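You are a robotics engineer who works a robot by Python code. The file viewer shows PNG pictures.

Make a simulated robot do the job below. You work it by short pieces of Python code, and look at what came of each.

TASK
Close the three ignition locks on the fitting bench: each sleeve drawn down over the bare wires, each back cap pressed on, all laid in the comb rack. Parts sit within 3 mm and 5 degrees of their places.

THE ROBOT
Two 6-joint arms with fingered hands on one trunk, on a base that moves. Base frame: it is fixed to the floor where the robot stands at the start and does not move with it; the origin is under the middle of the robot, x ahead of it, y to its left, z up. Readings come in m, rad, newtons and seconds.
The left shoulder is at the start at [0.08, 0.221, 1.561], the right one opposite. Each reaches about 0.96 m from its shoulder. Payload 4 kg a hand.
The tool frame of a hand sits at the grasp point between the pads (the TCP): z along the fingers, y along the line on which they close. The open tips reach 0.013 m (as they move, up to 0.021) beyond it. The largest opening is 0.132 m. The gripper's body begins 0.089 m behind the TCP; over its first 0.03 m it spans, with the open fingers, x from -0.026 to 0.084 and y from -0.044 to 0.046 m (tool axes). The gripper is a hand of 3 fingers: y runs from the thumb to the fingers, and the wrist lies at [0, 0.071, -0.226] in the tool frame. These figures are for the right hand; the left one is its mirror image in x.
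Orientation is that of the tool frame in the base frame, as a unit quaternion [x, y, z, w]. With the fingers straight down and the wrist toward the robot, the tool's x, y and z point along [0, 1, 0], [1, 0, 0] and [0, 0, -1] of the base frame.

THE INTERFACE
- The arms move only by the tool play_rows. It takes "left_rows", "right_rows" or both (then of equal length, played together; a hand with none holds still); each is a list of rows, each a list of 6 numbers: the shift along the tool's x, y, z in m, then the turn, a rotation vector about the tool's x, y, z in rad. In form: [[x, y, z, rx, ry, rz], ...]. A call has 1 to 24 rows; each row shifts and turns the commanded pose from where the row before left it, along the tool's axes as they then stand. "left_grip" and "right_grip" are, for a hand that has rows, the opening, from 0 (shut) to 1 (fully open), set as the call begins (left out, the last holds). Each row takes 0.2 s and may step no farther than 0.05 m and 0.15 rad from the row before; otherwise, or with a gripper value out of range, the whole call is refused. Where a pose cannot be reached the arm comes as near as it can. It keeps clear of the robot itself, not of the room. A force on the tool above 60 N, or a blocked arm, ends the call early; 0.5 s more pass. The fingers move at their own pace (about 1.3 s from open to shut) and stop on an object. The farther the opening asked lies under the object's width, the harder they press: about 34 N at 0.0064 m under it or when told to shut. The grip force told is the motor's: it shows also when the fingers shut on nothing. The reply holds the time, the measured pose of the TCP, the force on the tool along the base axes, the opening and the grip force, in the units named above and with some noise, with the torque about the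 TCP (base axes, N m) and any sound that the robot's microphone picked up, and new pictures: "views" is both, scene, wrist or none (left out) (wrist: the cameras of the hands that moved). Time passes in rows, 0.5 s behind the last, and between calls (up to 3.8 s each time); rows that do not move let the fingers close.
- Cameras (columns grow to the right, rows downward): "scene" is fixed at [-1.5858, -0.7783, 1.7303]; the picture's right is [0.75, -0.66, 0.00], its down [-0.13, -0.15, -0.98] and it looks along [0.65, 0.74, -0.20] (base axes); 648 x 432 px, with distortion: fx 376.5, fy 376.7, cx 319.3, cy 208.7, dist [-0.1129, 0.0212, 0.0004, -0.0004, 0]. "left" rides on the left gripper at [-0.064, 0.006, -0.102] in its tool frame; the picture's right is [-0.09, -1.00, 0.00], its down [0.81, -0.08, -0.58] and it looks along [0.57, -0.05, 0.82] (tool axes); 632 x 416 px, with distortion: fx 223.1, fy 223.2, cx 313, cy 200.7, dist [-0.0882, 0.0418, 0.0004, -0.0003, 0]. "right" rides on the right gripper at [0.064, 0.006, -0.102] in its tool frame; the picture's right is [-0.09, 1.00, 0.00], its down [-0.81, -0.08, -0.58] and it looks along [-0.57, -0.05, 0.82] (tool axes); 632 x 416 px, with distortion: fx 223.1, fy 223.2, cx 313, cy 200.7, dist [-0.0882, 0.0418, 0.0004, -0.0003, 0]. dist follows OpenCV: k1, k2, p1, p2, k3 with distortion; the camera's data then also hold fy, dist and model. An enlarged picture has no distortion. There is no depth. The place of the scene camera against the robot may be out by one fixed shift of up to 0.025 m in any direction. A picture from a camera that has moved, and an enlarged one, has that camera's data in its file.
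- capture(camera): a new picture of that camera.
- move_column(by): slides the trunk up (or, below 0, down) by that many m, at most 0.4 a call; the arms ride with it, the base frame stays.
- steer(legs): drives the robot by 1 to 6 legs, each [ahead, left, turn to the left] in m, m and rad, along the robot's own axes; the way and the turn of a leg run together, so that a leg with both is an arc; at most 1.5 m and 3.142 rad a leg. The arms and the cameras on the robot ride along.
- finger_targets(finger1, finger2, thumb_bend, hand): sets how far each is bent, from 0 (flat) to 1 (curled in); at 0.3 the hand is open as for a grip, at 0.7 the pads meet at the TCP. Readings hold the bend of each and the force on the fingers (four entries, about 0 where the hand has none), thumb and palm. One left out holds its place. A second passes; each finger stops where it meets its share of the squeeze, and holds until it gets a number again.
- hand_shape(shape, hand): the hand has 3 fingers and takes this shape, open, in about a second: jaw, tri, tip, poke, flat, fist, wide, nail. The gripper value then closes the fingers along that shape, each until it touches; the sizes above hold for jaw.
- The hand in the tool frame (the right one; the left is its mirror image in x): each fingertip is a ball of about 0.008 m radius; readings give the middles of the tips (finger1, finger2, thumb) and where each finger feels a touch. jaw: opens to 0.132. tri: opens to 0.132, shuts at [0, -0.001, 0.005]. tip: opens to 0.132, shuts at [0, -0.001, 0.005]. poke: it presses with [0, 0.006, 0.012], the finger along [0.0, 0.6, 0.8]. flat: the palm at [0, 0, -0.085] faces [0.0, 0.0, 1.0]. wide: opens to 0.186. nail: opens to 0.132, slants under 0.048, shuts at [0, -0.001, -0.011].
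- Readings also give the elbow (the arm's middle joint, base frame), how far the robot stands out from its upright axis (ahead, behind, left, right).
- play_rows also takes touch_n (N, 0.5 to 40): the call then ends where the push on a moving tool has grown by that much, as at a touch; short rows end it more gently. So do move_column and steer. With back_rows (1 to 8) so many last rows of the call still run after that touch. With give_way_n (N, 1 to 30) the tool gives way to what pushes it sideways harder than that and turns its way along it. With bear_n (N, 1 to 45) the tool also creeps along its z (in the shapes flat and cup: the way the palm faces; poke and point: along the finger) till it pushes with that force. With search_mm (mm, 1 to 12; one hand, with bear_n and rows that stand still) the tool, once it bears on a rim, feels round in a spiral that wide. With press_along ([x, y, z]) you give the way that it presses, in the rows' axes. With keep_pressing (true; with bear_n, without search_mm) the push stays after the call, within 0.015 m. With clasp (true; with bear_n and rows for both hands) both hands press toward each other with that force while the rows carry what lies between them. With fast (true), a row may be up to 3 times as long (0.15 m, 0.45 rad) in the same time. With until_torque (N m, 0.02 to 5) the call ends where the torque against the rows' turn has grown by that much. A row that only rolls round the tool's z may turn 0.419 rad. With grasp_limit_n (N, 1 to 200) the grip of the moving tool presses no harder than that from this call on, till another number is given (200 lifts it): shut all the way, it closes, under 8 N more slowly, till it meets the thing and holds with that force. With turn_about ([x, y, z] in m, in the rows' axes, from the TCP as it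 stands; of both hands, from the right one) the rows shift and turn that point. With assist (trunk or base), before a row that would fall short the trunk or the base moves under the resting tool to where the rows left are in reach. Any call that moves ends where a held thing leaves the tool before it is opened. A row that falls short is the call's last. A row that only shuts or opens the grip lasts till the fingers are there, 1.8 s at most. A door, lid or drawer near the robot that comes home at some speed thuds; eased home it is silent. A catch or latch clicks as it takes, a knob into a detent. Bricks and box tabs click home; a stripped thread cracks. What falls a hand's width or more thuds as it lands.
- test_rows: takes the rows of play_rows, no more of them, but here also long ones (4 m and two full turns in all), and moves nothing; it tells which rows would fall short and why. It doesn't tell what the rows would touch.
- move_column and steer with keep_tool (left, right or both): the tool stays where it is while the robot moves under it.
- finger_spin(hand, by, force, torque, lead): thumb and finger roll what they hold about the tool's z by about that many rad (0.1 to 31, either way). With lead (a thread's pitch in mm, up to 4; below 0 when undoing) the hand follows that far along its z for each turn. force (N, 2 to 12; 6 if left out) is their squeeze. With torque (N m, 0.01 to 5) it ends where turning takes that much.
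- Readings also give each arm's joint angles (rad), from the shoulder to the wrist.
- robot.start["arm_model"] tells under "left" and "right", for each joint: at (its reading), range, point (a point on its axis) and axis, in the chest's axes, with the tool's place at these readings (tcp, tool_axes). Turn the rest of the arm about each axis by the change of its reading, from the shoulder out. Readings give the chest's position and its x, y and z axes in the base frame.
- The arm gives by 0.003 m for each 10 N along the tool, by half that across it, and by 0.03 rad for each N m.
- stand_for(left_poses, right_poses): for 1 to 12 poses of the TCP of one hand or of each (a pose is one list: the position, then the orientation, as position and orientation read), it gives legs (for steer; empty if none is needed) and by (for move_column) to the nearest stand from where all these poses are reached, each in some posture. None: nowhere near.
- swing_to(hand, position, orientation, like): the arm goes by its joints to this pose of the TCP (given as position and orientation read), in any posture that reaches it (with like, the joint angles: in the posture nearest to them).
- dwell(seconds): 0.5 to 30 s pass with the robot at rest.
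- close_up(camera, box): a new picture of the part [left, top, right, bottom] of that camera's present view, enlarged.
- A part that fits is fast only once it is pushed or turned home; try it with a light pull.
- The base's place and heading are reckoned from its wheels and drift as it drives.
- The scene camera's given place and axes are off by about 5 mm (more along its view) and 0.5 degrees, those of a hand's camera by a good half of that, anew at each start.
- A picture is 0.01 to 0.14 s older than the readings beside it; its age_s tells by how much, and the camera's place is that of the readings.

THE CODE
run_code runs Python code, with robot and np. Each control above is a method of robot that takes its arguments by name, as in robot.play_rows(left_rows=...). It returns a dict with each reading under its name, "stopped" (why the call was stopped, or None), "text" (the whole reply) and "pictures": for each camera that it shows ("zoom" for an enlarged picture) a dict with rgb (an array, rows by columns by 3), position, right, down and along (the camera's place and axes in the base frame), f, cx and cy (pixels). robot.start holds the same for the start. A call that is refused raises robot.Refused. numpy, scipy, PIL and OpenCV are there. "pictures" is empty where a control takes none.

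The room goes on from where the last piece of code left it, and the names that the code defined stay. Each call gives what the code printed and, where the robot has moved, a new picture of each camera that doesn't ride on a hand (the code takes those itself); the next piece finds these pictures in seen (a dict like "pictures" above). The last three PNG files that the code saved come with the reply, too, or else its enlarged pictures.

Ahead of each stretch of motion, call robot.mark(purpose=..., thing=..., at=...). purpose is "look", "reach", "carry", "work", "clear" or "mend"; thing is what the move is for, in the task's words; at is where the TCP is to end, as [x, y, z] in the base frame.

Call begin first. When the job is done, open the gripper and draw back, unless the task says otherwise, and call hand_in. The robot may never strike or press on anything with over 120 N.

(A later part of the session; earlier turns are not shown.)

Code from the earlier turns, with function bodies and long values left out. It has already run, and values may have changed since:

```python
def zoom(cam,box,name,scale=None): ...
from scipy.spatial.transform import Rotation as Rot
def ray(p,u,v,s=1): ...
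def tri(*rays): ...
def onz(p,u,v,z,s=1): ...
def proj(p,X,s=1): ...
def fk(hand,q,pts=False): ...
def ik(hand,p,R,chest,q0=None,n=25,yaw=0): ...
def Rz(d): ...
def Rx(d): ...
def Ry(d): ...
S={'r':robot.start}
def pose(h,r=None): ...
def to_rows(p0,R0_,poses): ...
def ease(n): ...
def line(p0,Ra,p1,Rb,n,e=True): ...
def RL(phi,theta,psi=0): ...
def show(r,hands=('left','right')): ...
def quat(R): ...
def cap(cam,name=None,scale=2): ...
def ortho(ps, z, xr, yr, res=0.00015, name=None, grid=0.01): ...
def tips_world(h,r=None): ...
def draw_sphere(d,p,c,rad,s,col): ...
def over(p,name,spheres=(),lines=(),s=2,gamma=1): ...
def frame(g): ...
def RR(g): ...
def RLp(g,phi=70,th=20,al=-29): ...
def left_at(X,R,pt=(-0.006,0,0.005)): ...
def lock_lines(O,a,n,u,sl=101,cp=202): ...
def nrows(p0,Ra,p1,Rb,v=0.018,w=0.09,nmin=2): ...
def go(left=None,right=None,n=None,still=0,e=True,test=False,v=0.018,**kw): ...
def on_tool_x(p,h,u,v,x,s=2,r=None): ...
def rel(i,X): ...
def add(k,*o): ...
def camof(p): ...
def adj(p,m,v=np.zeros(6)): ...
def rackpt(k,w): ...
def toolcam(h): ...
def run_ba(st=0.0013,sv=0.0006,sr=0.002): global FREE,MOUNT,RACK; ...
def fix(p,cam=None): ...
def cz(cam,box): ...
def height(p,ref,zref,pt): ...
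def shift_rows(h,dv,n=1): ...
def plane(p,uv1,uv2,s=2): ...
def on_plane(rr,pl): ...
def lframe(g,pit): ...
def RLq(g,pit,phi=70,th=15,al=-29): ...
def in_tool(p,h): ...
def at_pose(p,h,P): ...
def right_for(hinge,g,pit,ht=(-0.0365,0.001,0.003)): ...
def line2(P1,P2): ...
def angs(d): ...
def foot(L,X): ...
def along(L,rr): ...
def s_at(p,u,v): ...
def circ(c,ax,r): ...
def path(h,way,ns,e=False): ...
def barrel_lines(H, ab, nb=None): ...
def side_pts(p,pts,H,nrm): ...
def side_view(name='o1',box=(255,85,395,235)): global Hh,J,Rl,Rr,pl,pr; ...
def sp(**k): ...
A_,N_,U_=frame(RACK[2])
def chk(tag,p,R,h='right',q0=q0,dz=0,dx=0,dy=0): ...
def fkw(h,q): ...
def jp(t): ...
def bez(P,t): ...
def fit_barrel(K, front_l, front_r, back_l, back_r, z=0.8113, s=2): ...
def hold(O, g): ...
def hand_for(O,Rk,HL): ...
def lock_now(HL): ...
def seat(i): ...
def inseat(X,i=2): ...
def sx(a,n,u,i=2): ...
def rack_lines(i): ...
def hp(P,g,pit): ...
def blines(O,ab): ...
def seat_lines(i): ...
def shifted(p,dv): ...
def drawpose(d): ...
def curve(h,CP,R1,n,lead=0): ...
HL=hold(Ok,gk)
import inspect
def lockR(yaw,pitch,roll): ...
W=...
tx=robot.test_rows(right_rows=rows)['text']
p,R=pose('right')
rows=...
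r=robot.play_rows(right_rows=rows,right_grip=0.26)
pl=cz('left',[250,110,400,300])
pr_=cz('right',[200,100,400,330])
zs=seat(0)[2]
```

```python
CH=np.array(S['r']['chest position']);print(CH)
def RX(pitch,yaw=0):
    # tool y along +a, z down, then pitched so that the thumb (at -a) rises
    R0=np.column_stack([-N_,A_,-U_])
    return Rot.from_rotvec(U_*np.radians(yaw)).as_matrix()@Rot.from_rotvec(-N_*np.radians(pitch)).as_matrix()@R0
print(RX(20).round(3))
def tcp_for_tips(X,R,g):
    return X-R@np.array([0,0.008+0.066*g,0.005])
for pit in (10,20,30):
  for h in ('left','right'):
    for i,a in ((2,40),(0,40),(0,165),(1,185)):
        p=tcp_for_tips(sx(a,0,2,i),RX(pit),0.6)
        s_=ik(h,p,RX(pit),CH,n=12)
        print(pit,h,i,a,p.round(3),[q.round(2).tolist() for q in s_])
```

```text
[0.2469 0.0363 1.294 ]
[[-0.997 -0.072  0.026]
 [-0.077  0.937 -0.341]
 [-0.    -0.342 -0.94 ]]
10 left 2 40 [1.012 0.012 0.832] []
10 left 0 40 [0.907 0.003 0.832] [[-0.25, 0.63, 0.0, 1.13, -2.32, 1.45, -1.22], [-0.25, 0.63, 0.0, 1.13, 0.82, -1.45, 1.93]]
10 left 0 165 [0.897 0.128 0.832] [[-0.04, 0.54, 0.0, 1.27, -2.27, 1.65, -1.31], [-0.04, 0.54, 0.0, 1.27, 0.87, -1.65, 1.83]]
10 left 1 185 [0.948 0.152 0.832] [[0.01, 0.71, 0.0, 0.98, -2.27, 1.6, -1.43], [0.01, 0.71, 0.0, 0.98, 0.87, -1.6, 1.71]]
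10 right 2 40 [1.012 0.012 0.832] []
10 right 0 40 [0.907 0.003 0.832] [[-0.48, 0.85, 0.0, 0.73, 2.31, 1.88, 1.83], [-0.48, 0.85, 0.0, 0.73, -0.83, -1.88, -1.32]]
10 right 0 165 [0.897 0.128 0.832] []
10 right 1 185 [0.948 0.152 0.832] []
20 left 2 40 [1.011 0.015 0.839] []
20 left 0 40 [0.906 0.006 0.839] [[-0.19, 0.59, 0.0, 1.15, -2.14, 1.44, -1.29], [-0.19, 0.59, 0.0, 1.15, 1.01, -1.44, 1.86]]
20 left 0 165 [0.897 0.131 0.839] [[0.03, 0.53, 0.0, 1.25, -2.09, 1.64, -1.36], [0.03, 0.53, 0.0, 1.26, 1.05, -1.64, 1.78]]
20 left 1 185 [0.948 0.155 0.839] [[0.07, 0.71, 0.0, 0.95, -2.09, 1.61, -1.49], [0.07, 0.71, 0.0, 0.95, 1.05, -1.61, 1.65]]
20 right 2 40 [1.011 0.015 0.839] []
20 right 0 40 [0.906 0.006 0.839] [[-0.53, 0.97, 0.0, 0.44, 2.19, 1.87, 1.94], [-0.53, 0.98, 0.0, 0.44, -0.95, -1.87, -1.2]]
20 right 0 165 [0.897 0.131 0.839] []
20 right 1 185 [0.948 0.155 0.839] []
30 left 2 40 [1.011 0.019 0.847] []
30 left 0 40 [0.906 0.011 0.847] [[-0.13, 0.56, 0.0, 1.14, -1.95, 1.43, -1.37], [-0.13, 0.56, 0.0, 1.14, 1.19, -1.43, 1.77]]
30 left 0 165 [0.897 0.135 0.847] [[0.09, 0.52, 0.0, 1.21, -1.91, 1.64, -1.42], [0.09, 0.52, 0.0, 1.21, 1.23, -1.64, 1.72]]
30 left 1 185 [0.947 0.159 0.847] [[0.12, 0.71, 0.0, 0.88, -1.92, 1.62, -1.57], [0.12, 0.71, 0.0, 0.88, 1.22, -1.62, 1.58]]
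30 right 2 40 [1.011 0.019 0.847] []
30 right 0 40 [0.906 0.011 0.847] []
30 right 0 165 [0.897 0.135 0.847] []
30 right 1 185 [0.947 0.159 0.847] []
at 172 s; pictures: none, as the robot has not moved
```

```python
Rr_park=RR(-16);pr_park=np.array([0.90,-0.17,0.865])
chk('park',pr_park,Rr_park,'right',S['r']['right_joint angles'])
pL=sx(140,0,20,0)
chk('L',pL,RR(4.4),'left',S['r']['left_joint angles'])
n=12
pr0,_=pose('right');pl0,_=pose('left')
Pr=curve('right',[pr0+[0,-0.03,0.02],pr_park+[0,0.05,0.01],pr_park],Rr_park,n)
Pl=curve('left',[pl0+[0,-0.03,-0.01],pL+[0,0.005,0.05],pL],RR(4.4),n)
args=dict(left_rows=to_rows(*pose('left'),Pl),right_rows=to_rows(*pose('right'),Pr))
tx=robot.test_rows(**args)['text'];print(tx)
if 'fall short' not in tx:
    robot.mark(purpose='reach',thing='sleeve of the third ignition lock',at=[float(x) for x in sx(140,0,3.3,0)])
    r=robot.play_rows(**args,left_grip=0.2);show(r)
    pl=cz('left',[230,110,400,330]);pr_=cz('right',[240,220,400,340])
    print(inseat(pose('left')[0],0),[inseat(t,0) for t in tips_world('left')])
    over(pl,'a',gamma=0.8,s=2,lines=rack_lines(0));over(pr_,'b',gamma=0.8,s=2)
```

```text
park [ 0.9   -0.17   0.865] err 0.0000 [-0.07  0.42  0.    1.61 -0.22 -1.38 -2.83] elbow [ 0.51 -0.17  0.97]
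L [0.895 0.149 0.836] err 0.0000 [-0.22  0.41  0.    1.55 -0.2  -1.29 -2.85] elbow [0.5  0.22 0.97]
every row is in reach
left fingertips at the last pose, as now bent (base frame): [[0.866, 0.159, 0.831], [0.868, 0.135, 0.831], [0.924, 0.151, 0.832]]
right fingertips at the last pose, as now bent (base frame): [[0.871, -0.176, 0.861], [0.878, -0.153, 0.861], [0.924, -0.179, 0.863]]
t 175.3 stopped: None
  left [0.8946 0.1466 0.8363] F [0.1, -0.4, 0.2] T [-0.02, -0.02, 0.0] gap 0.0264 grip 0.1 q [-0.229, 0.405, 0.0, 1.569, -0.202, -1.3, -2.85]
  right [ 0.8982 -0.1727  0.8666] F [0.0, 0.2, 0.5] T [0.02, 0.0, -0.01] gap 0.0346 grip 0.0 q [-0.063, 0.412, 0.0, 1.653, -0.225, -1.395, -2.834]
  | left joints allow a turn about the tool's z of: [0.0, -1.571] | right joints allow a turn about the tool's z of: [1.396, -0.175]
[137.7  -1.   19.8] [array([150.2, -21.9,  14.3]), array([124.9, -21.9,  15.1]), array([138.2,  20.9,  16.3])]
at 175 s; pictures: scene, a.png, b.png
```

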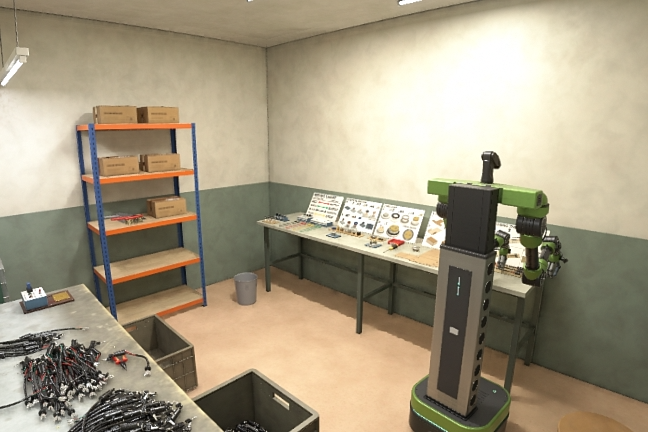

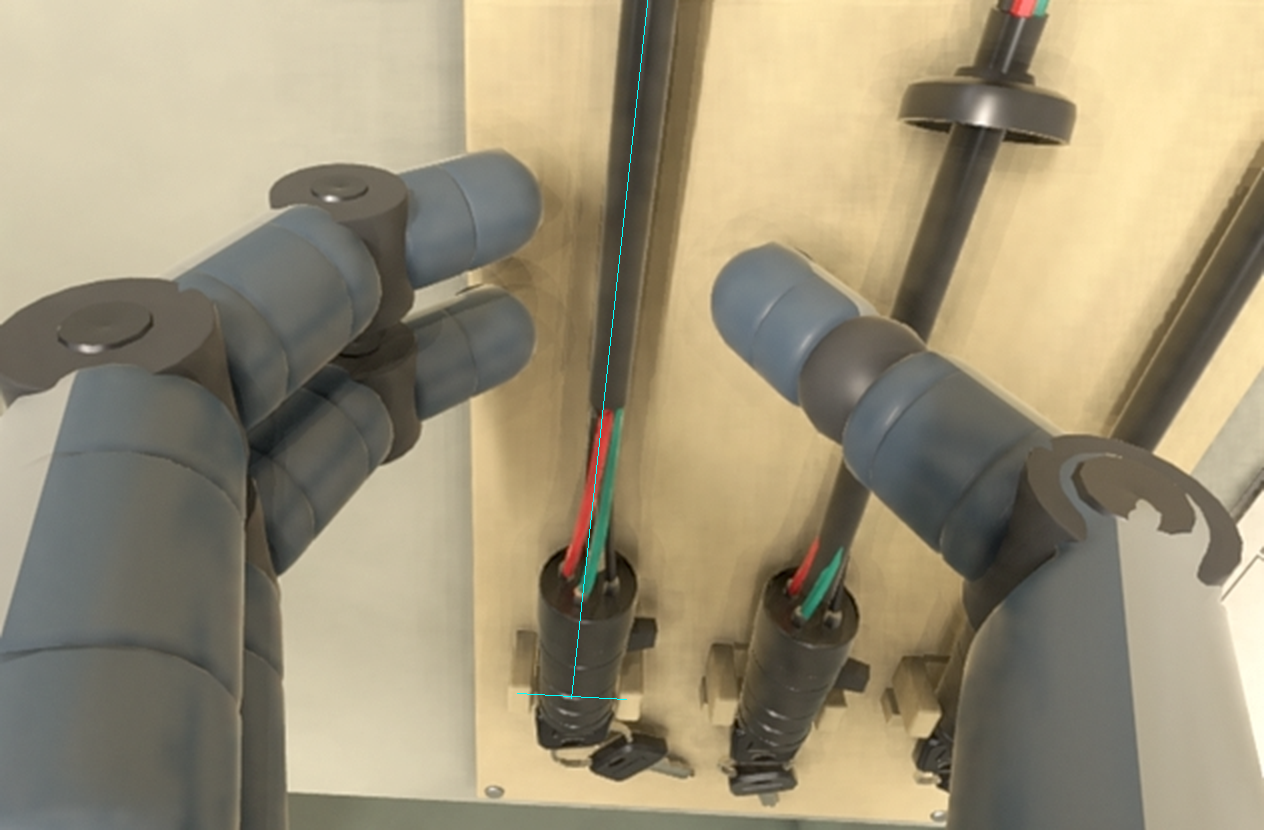

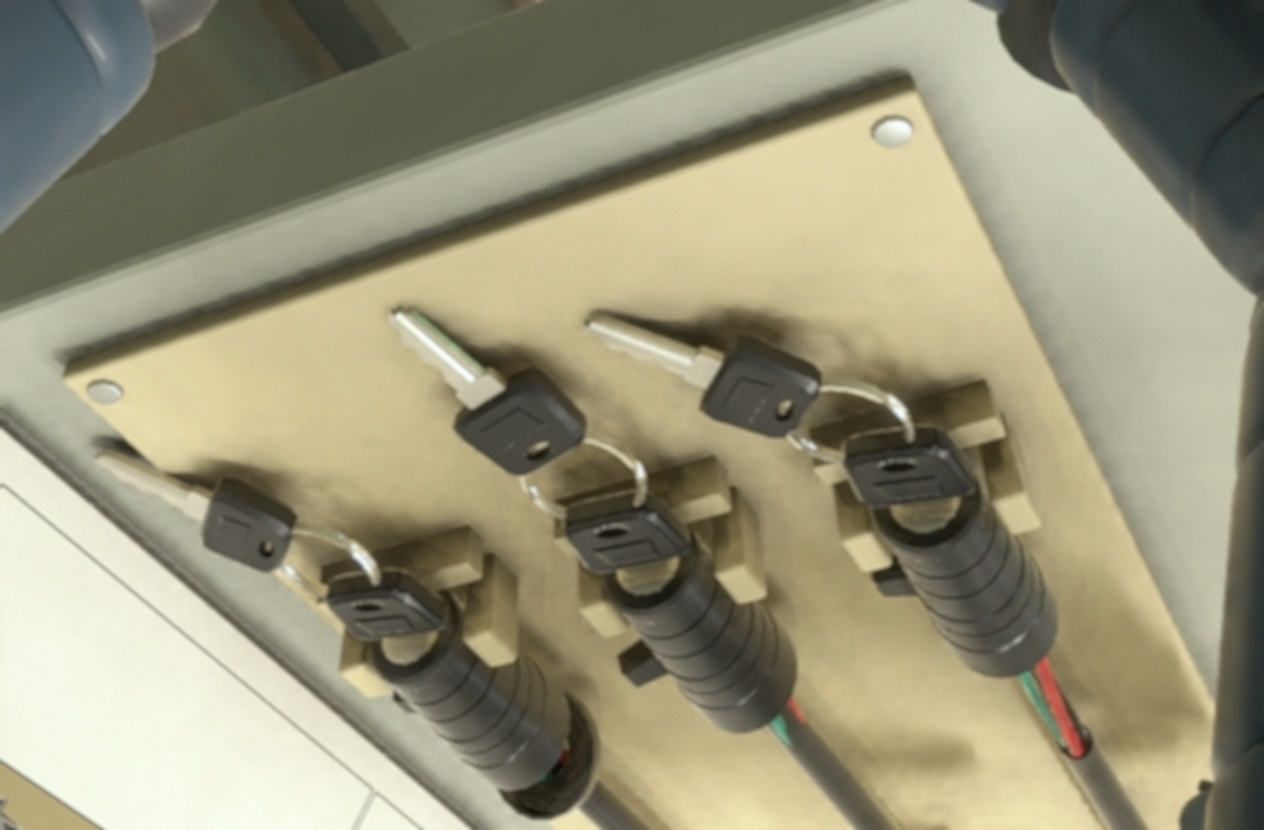

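```python
for px in ((610,402),(626,250),(648,20)): print(inseat(onz(pl,*px,zs+0.0005,2),0))
nS=float(np.mean([inseat(onz(pl,*px,zs+0.0005,2),0)[1] for px in ((610,402),(626,250))]))
tgt=sx(139,nS,3.3,0)
robot.mark(purpose='reach',thing='sleeve of the third ignition lock',at=[float(x) for x in tgt])
r=go(left=(tgt,RR(4.4)),n=3,left_grip=0.13)
r=robot.play_rows(left_rows=[[0.]*6]*3,left_grip=0,grasp_limit_n=6);show(r,('left',))
print(inseat(pose('left')[0],0),[inseat(t,0) for t in tips_world('left')],r.get('left_touch'),r['left_finger forces'])
pl=cz('left',[230,110,400,330]);over(pl,'a',gamma=0.8,s=2)
```

```text
[103.1   1.2   0.5]
[136.6   1.    0.5]
[174.2   0.4   0.5]
t 176.5 stopped: None
  left [0.8974 0.15   0.8205] F [0.1, 0.1, 0.0] T [0.03, 0.0, 0.0] gap 0.0182 grip 0.0 q [-0.22, 0.398, 0.0, 1.532, -0.195, -1.255, -2.855]
  right [ 0.8981 -0.1715  0.8669] F [-0.3, -0.4, 0.7] T [-0.01, 0.0, 0.0] gap 0.0346 grip 0.0 q [-0.063, 0.414, 0.0, 1.651, -0.227, -1.395, -2.833]
  | left joints allow a turn about the tool's z of: [0.0, -1.571]
t 177.8 stopped: None
  left [0.8972 0.1498 0.8208] F [-0.4, -0.6, -0.1] T [0.02, 0.03, -0.01] gap 0.0038 grip 6.1 q [-0.222, 0.396, 0.0, 1.532, -0.195, -1.255, -2.855]
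  | left_mean force: [-0.08, 0.25, 1.17] | left_touch: [[-0.0116, 0.0044, 0.0039], [0.0113, 0.0037, 0.0043], [-0.0007, -0.0037, 0.0046]] | right_mean force: [0.08, 0.16, 0.12] | left joints allow a turn about the tool's z of: [0.0, -1.571]
[140.6   1.8   4.3] [array([152.9,  -8.5,  -1.2]), array([128.7,  -8.7,  -0. ]), array([140.7,  12.2,   0. ])] [[-0.0116, 0.0044, 0.0039], [0.0113, 0.0037, 0.0043], [-0.0007, -0.0037, 0.0046]] [2.8, 3.1, 0.0, 0.1, 6.1, 0.1]
at 178 s; pictures: scene, a.png
```

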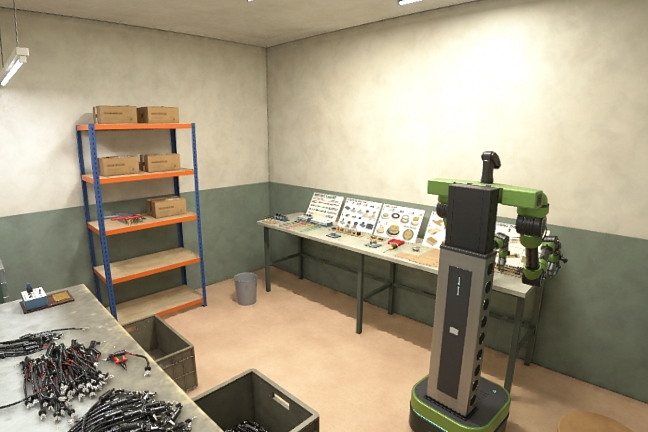

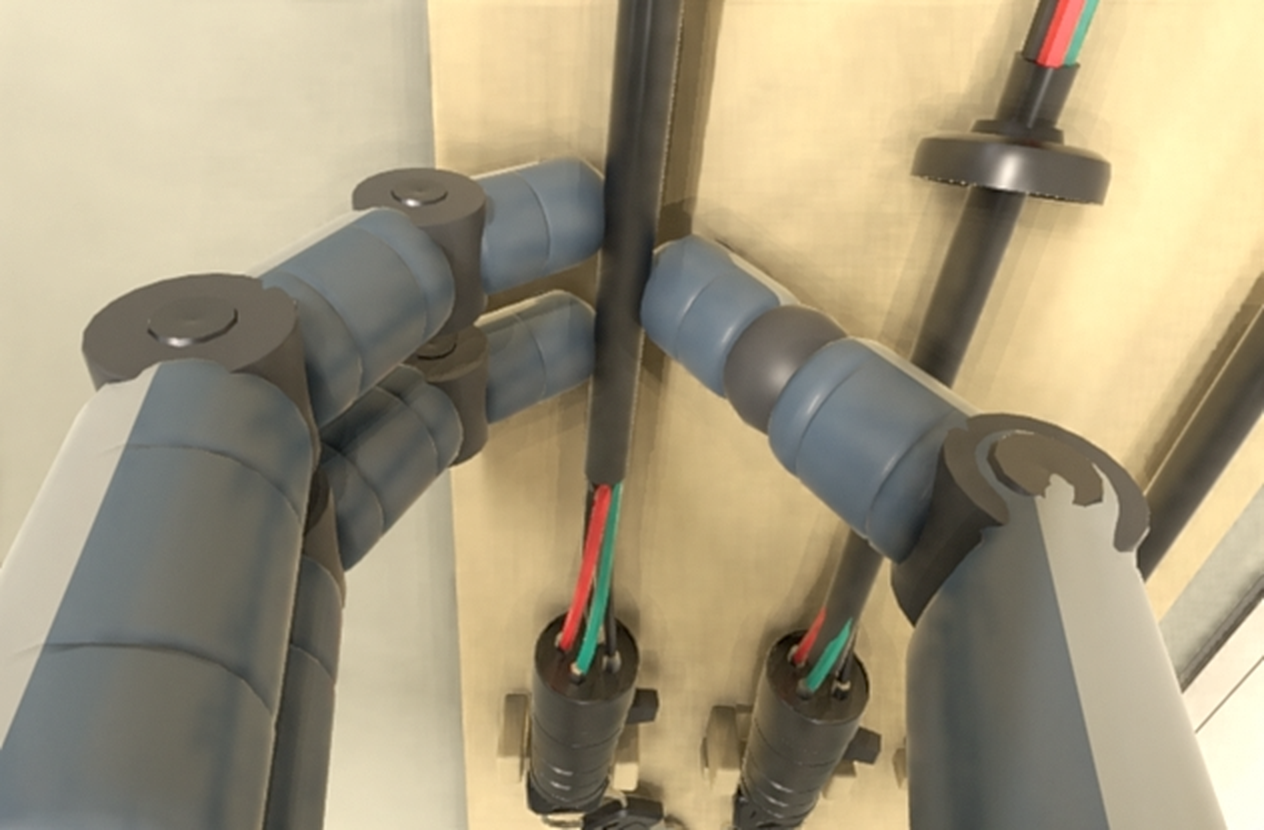

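```python
p,R=pose('left')
R1=Rot.from_rotvec(N_*np.radians(1.7)).as_matrix()@R
p1=p+U_*0.0024-A_*0.001;p2=p1-A_*0.043-U_*0.0006-N_*0.0003
robot.mark(purpose='work',thing='sleeve of the third ignition lock',at=[float(x) for x in p2-A_*0.008])
rows=to_rows(p,R,line(p,R,p1,R1,2,False)+line(p1,R1,p2,R1,7,True))
r=robot.play_rows(left_rows=rows,left_grip=0,grasp_limit_n=16,touch_n=6);show(r,('left',))
print(inseat(pose('left')[0],0),r['left_finger forces'])
pl=cz('left',[230,60,400,330]);over(pl,'a',gamma=0.8,s=2)
pr_=cz('right',[290,250,390,340]);over(pr_,'b',gamma=0.8,s=2)
```

```text
t 180.4 stopped: None
  left [0.9003 0.1077 0.8211] F [-0.3, 0.6, -1.1] T [-0.01, 0.0, 0.0] gap 0.0053 grip 15.9 q [-0.312, 0.443, 0.0, 1.468, -0.276, -1.265, -2.775]
  | left_touch: [[-0.0121, 0.0042, 0.0041], [0.0106, 0.0053, 0.0031], [0.0002, -0.0034, 0.002]] | left joints allow a turn about the tool's z of: [0.175, -1.571]
[98.4  1.6  4.6] [6.7, 7.3, 0.0, 0.0, 14.5, 0.1]
at 180 s; pictures: scene, a.png, b.png
```

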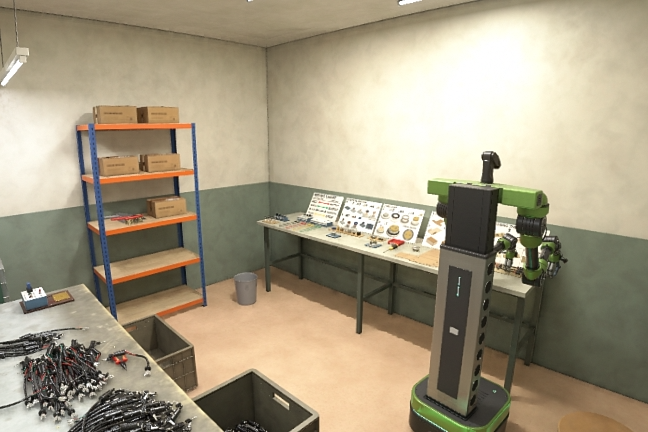

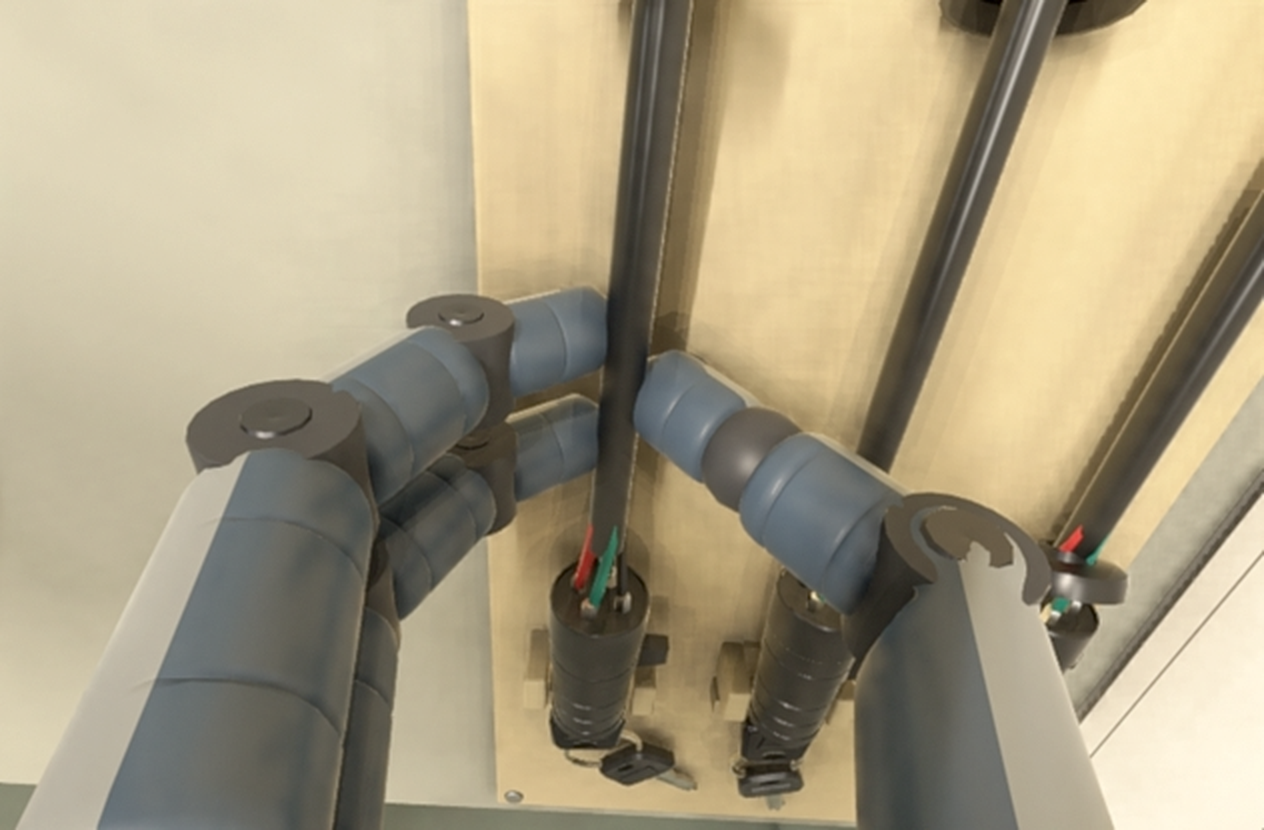

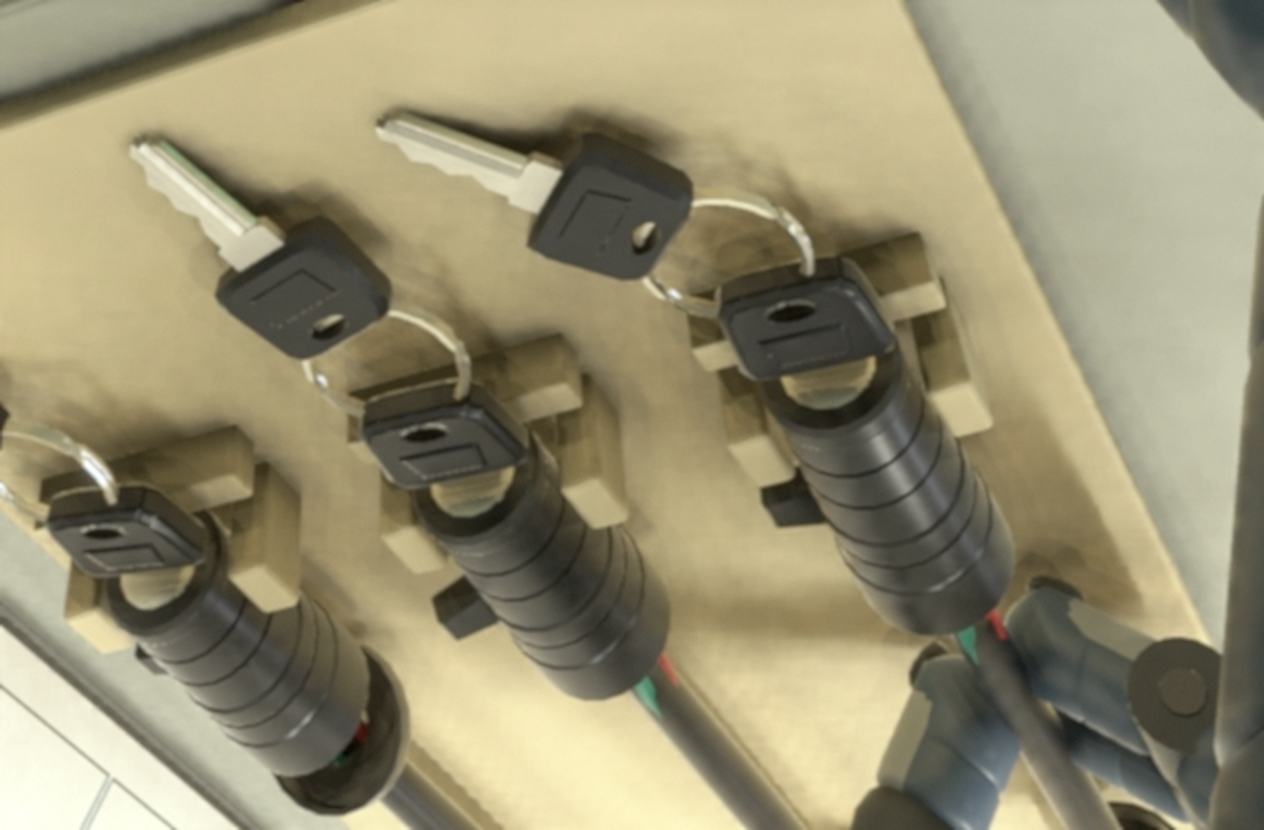

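```python
K=cz('left',[280,220,340,310]);over(K,'b',gamma=0.6,s=2)
p,R=pose('left')
rows=shift_rows('left',-A_*0.009-U_*0.0008,6)
r=robot.play_rows(left_rows=rows,touch_n=3);show(r,('left',))
print(inseat(pose('left')[0],0),r['left_finger forces'])
K=cz('left',[280,220,340,310]);over(K,'c',gamma=0.6,s=2)
pl=cap('left');over(pl,'a',gamma=0.8,s=2)
```

```text
t 182.3 stopped: None
  left [0.9003 0.0974 0.822 ] F [-0.2, 1.4, -0.5] T [-0.01, -0.01, -0.02] gap 0.0052 grip 16.6 q [-0.328, 0.452, 0.0, 1.45, -0.284, -1.262, -2.758]
  | left_touch: [[-0.012, 0.0045, 0.0032], [0.011, 0.0037, 0.0025], [0.0008, -0.0031, 0.0022]] | left joints allow a turn about the tool's z of: [0.175, -1.571]
[88.2  0.9  5.5] [7.3, 7.1, 0.0, 0.0, 14.5, 0.0]
at 182 s; pictures: scene, b.png, c.png, a.png
```

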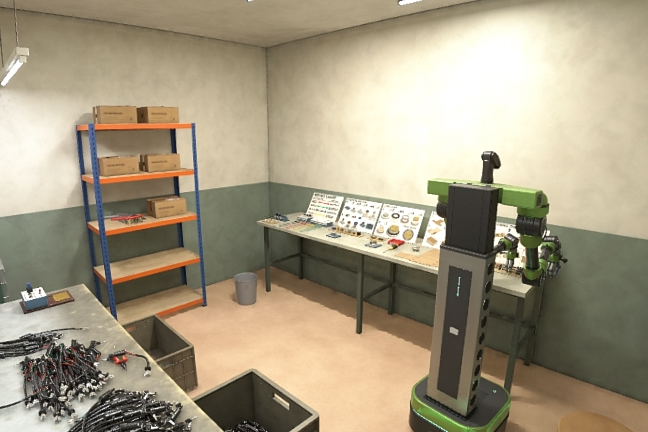

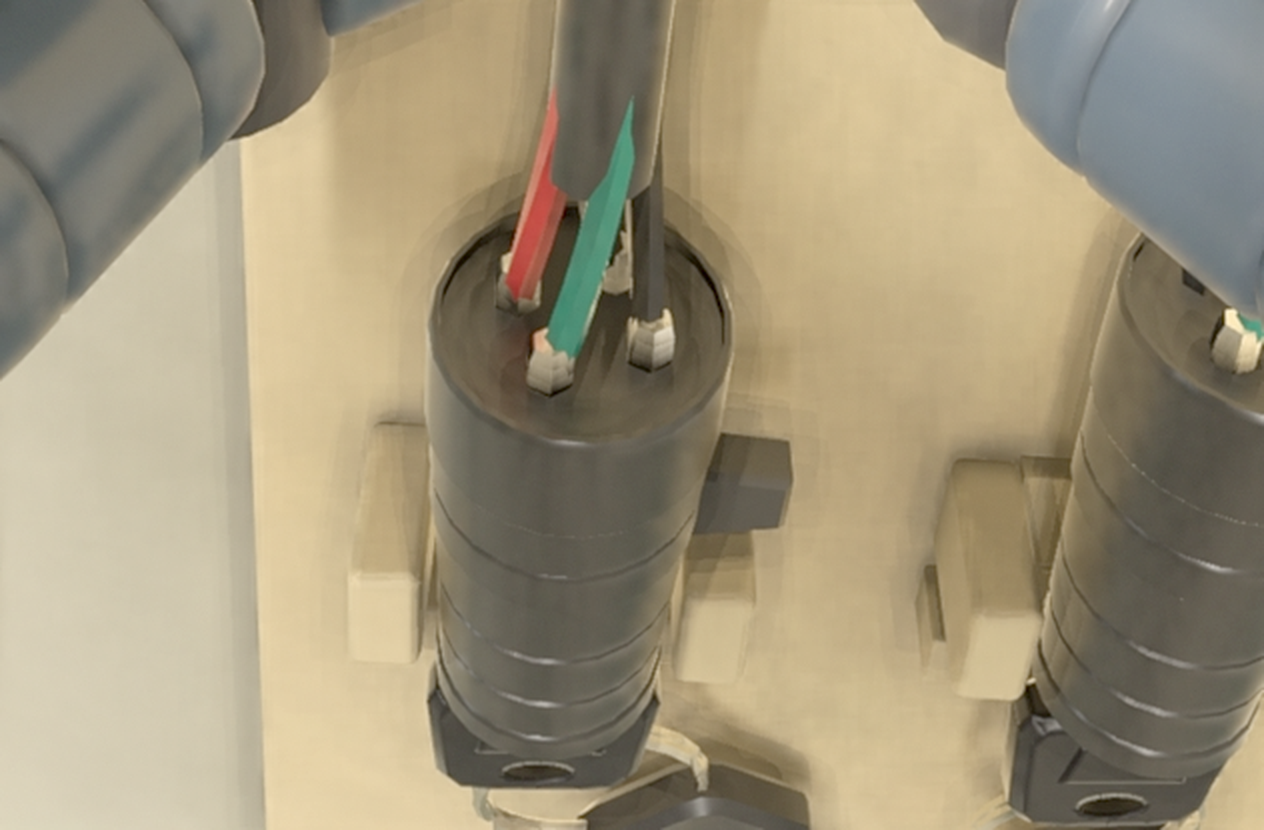

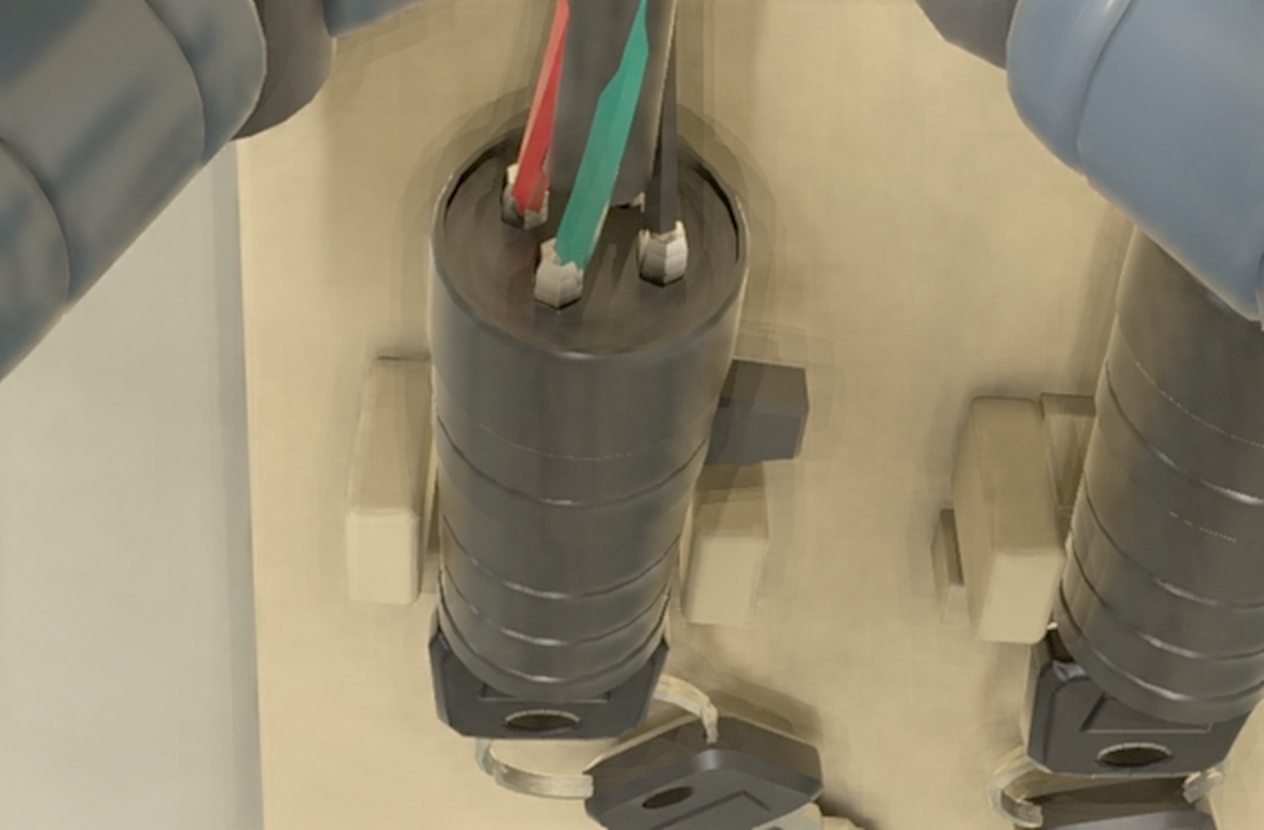

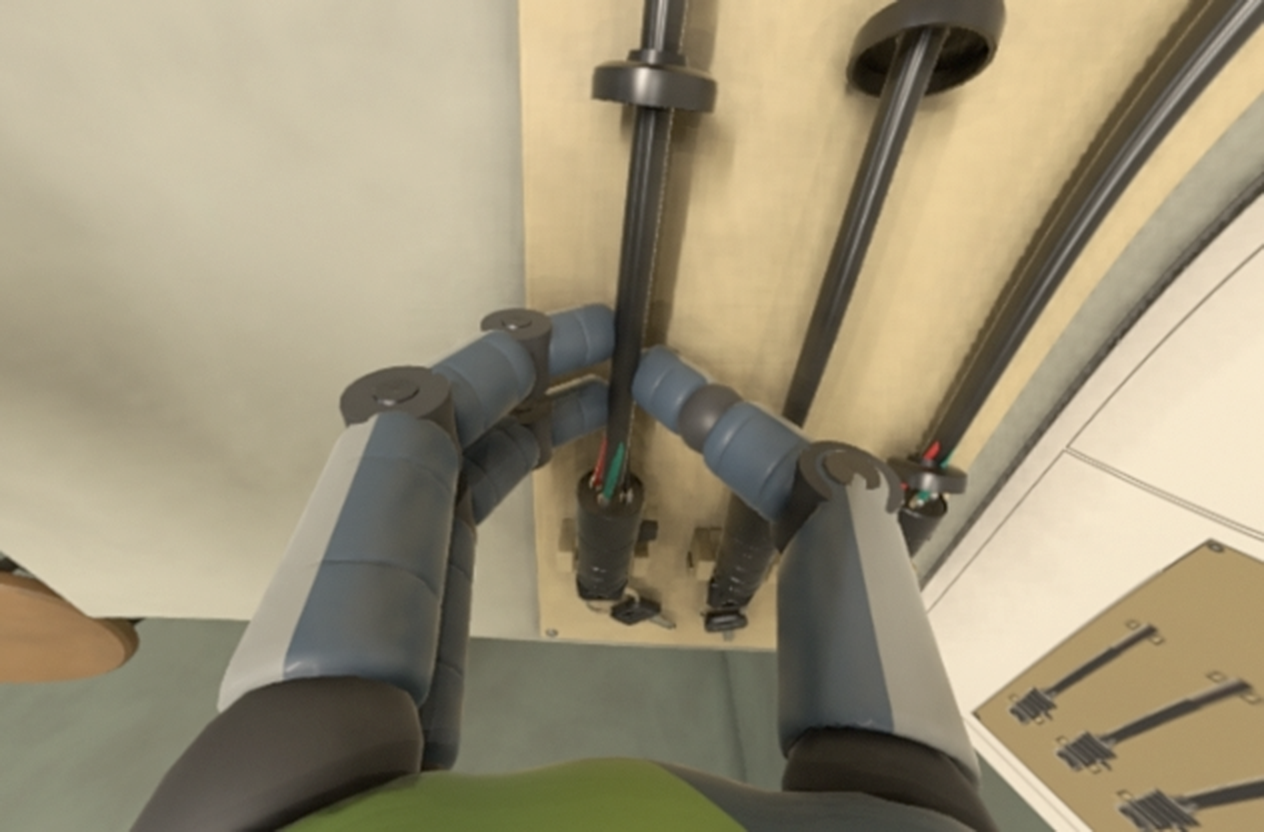

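```python
print('sleeve top edge',inseat(onz(K,600,203,zs+0.001+0.0035,2),0),'barrel top edge',inseat(onz(K,580,357,zs+0.001+0.0113,2),0))
rows=shift_rows('left',-A_*0.003-U_*0.0003,4)+[[0.]*6]*2
r=robot.play_rows(left_rows=rows,touch_n=2.5);show(r,('left',))
print(inseat(pose('left')[0],0),r['left_finger forces'])
K=cz('left',[280,220,340,310]);over(K,'c',gamma=0.6,s=2)
```

```text
sleeve top edge [51.7  0.1  4.5] barrel top edge [44.6 -0.5 12.3]
t 183.8 stopped: stopped in row 5 (left hand): the force on the tool changed by as much as was asked; the commanded pose now lies on the row's line, as far along as the tool got
  left [0.9011 0.0967 0.8201] F [-1.4, 1.8, -0.1] T [-0.01, 0.06, -0.02] gap 0.0051 grip 15.9 q [-0.328, 0.452, 0.0, 1.447, -0.286, -1.258, -2.758]
  | left_touch: [[-0.0119, 0.005, 0.0024], [0.0114, 0.0039, 0.0018], [-0.0001, -0.0036, 0.0012]] | left joints allow a turn about the tool's z of: [0.175, -1.745] | stopped in row 5 (left hand): the force on the tool changed by as much as was asked; the commanded pose now lies on the row's line, as far along as the tool got
[87.4  1.6  3.6] [7.3, 6.8, 0.0, 0.0, 13.9, 0.0]
at 184 s; pictures: scene, c.png
```

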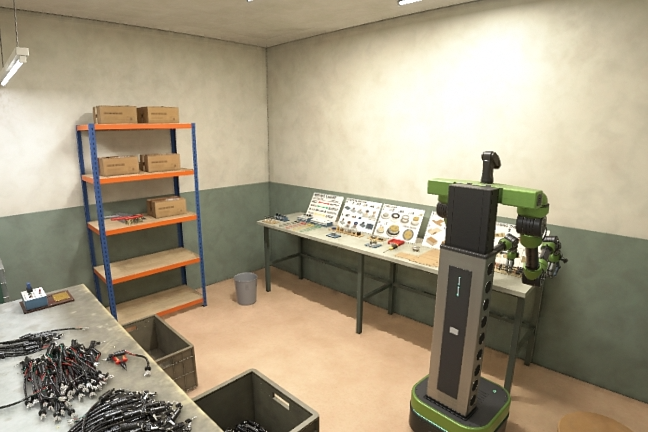

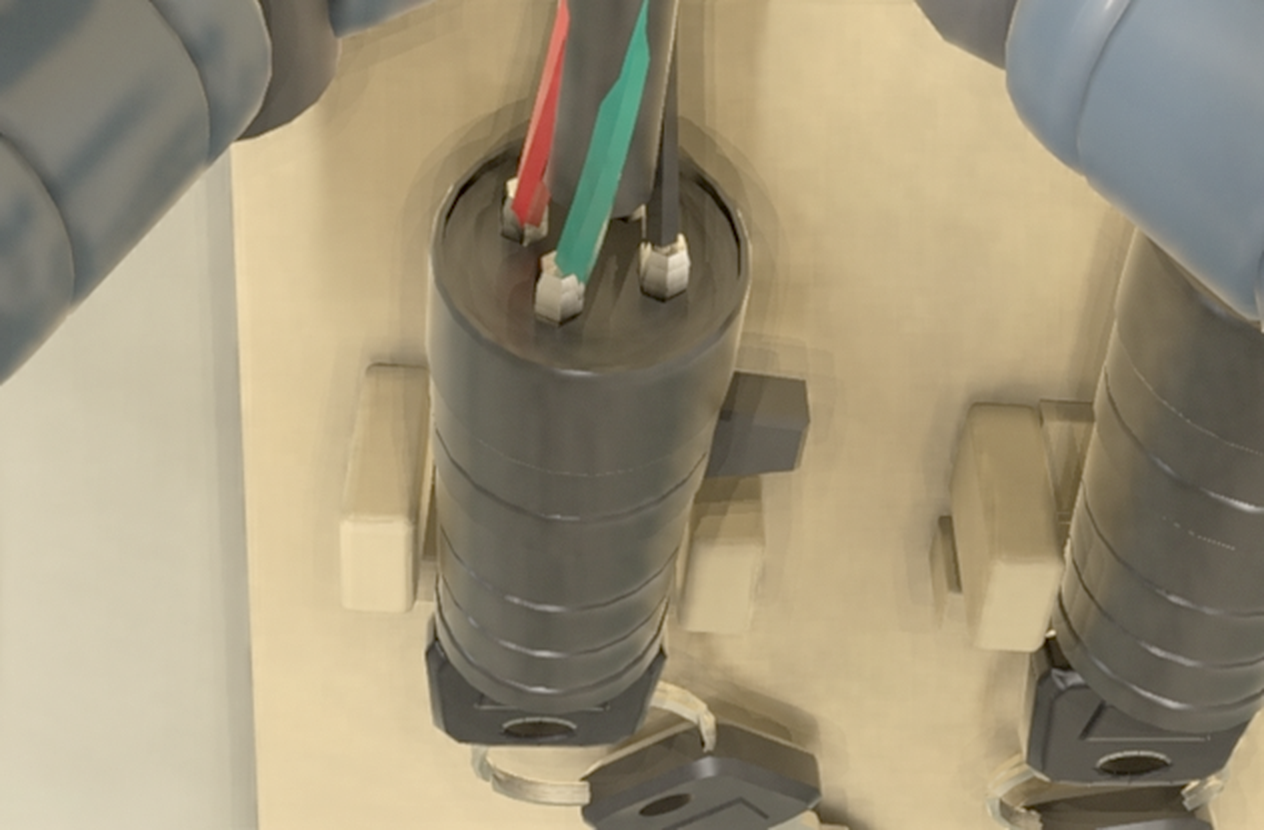

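```python
gk=0.2
TIP={'f1':np.array([-0.012,0.008+0.066*gk,0.0048]),'f2':np.array([0.0124,0.008+0.066*gk,0.0048]),'th':np.array([0,-0.009-0.066*gk,0.0037])}
def keypose(u,i=1,a0=1.3,dn=0,da=0):
    F=sx(a0-10+da,-7.8+dn,u,i);T=sx(a0+26.7+da,16.8+dn,u,i)
    best=min(np.arange(30,55,0.1),key=lambda g:np.linalg.norm(np.cross(RR(g)@(TIP['f2']-TIP['th']),F-T)[2]))
    R=RR(best);p=(F+T)/2-R@(TIP['f2']+TIP['th'])/2
    return p,R,best
pk,Rk_,yk=keypose(30);print(pk,yk,[inseat(pk+Rk_@TIP[k],1) for k in TIP])
chk('key',pk,Rk_,'left',S['r']['left_joint angles'])
p,R=pose('left')
robot.mark(purpose='clear',thing='sleeve of the third ignition lock',at=[float(x) for x in p+U_*0.03])
P1=[(p+A_*0.0004-U_*0.0003,R)]*1+[(p+A_*0.0004-U_*0.0003,R)]*1
r=robot.play_rows(left_rows=to_rows(p,R,P1),left_grip=gk)
S['r']=r
robot.mark(purpose='mend',thing='key of the second ignition lock',at=[float(x) for x in pk])
p,R=pose('left')
Pl=curve('left',[p+U_*0.045,pk+U_*0.03+A_*0.02-N_*0.01,pk],Rk_,11,lead=0.1)
rows=to_rows(p,R,Pl)
tx=robot.test_rows(left_rows=rows)['text'];print(tx)
if 'fall short' not in tx:
    r=robot.play_rows(left_rows=rows);show(r)
    print([inseat(t,1) for t in tips_world('left')])
    pl=cz('left',[230,130,400,300]);over(pl,'a',gamma=0.7,s=2,lines=seat_lines(1))
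    pr_=cz('right',[290,250,390,340]);over(pr_,'b',gamma=0.7,s=2,lines=seat_lines(1))
```

```text
[0.9577 0.0275 0.8508] 44.60000000000021 [array([  9.5, -23.8,  29.4]), array([-9.1, -8.1, 29.4]), array([28.4, 17.1, 30.5])]
key [0.958 0.028 0.851] err 0.0000 [-0.44  0.84  0.    0.85 -0.65 -1.44 -1.92] elbow [0.6  0.13 1.07]
every row is in reach
left fingertips at the last pose, as now bent (base frame): [[0.935, 0.022, 0.845], [0.952, 0.005, 0.845], [0.974, 0.044, 0.846]]
t 188.0 stopped: None
  left [0.9594 0.028  0.8505] F [1.1, -0.5, 0.3] T [-0.04, -0.01, 0.0] gap 0.0258 grip 0.0 q [-0.447, 0.826, 0.0, 0.888, -0.656, -1.463, -1.923]
  right [ 0.8981 -0.1719  0.8668] F [0.2, -0.6, -0.2] T [-0.02, 0.02, -0.04] gap 0.0346 grip 0.0 q [-0.063, 0.414, 0.0, 1.653, -0.227, -1.396, -2.834]
  | left joints allow a turn about the tool's z of: [0.873, -0.524]
[array([  9.6, -20.9,  29. ]), array([-7.7, -6.4, 29.4]), array([29.2, 18.3, 29.7])]
at 188 s; pictures: scene, a.png, b.png
```

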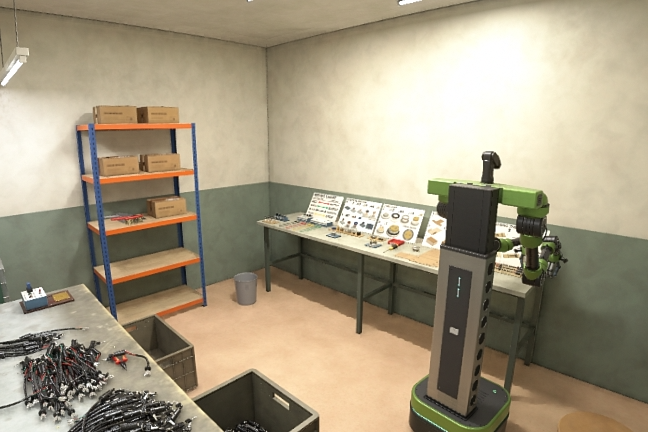

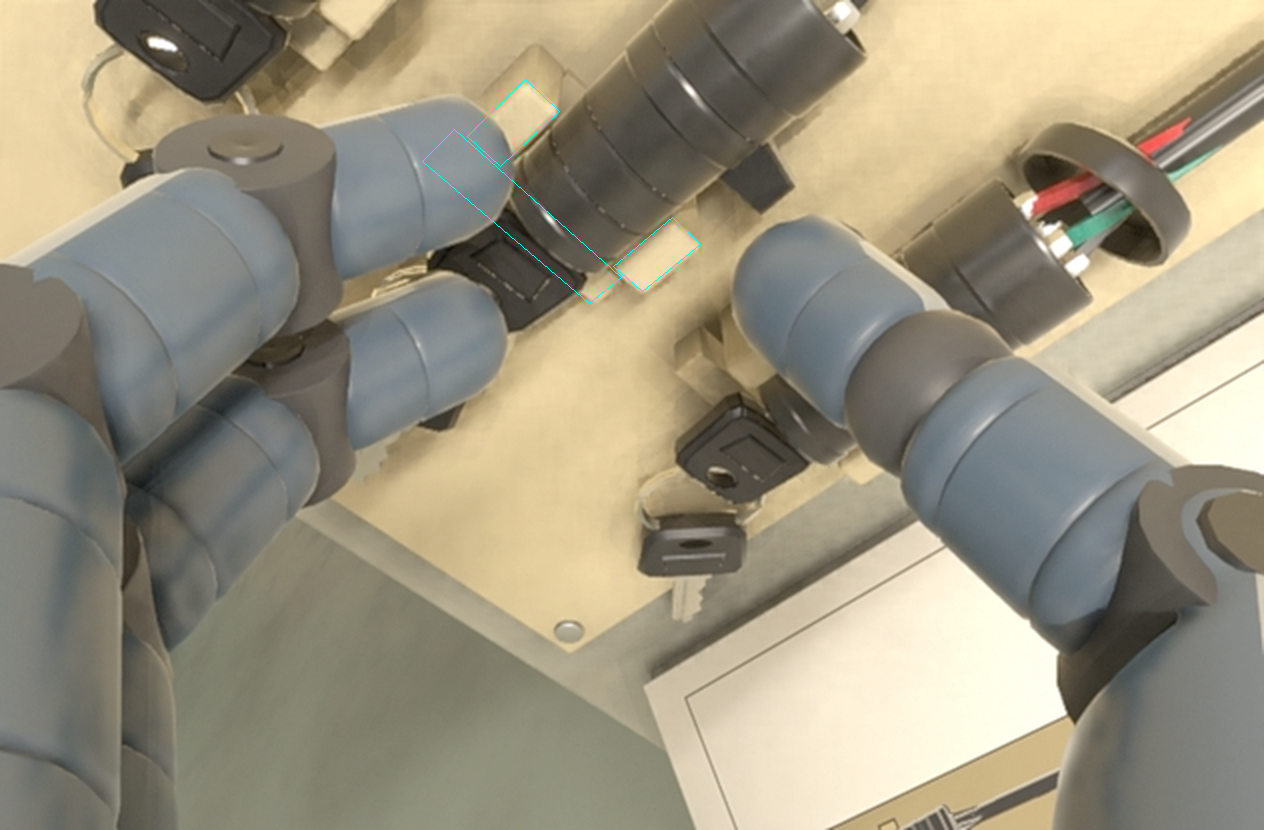

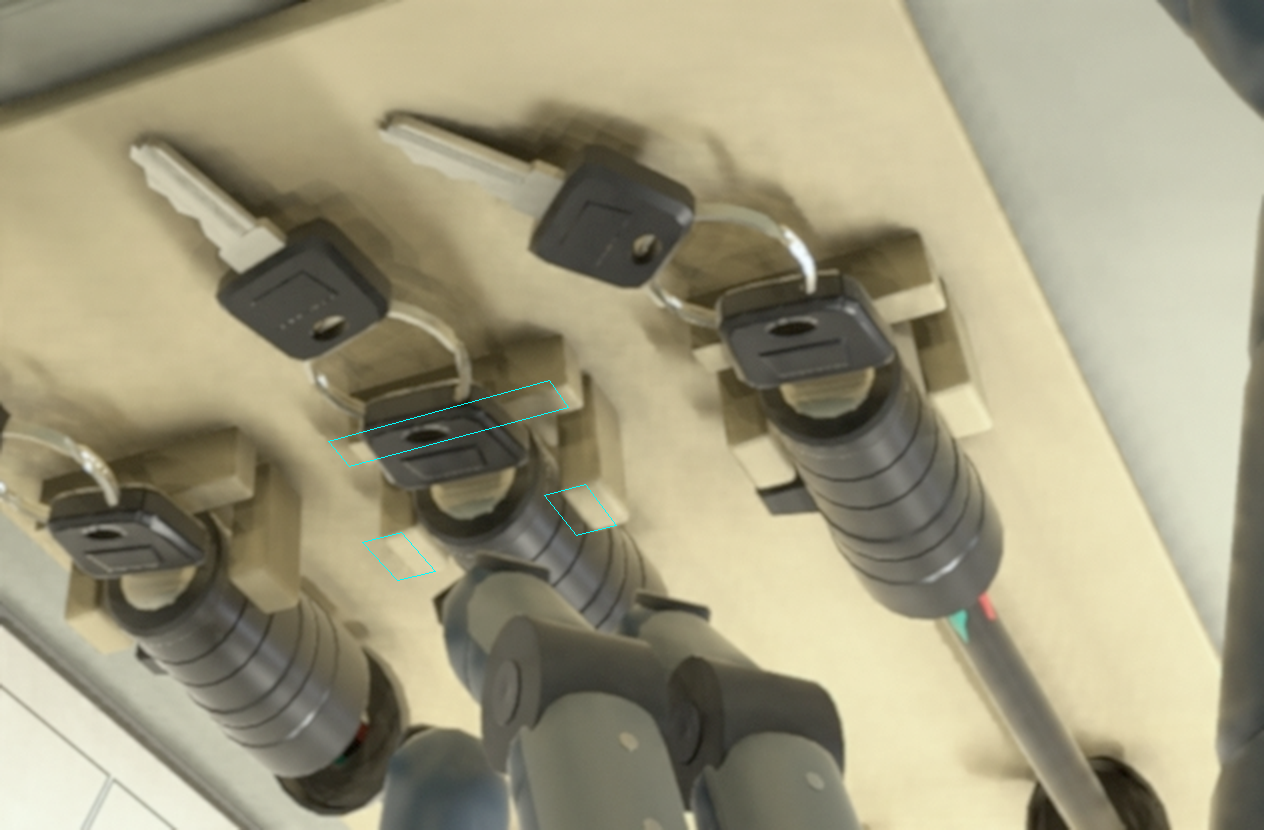

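```python
print('lug',[inseat(onz(pl,*px,zs+0.0065,2),1) for px in ((794,185),(762,212),(768,143),(722,176))])
print('key',[inseat(onz(pl,*px,zs+0.003,2),1) for px in ((585,283),(515,332),(428,265),(505,208))])
print('tips',[inseat(t,1) for t in tips_world('left')], S['r']['left_fingertips'])
p,R=pose('left')
T=tips_world('left')
over(pl,'a',gamma=0.7,s=2,spheres=[(t,0.0075) for t in T]+[(t-U_*0.0185,0.001) for t in T]+[(t-U_*0.0265,0.0006) for t in T])
print(S['r']['left_joint angles'],S['r']['chest position'])
```

```text
lug [array([31.1, 18.5,  6.5]), array([25.4, 18.7,  6.5]), array([32.5, 11.3,  6.5]), array([25. , 10.7,  6.5])]
key [array([-2. , 11.3,  3. ]), array([-16.,  10.,   3.]), array([-16.4,  -6.9,   3. ]), array([-1.3, -5.4,  3. ])]
tips [array([  9.6, -20.9,  29. ]), array([-7.7, -6.4, 29.4]), array([29.2, 18.3, 29.7])] [[-0.0111, 0.0204, 0.0049], [0.0115, 0.0206, 0.0046], [-0.0006, -0.0221, 0.0043]]
[-0.447, 0.826, 0.0, 0.888, -0.656, -1.463, -1.923] [0.2483, 0.0354, 1.2933]
at 188 s; pictures: a.png
```

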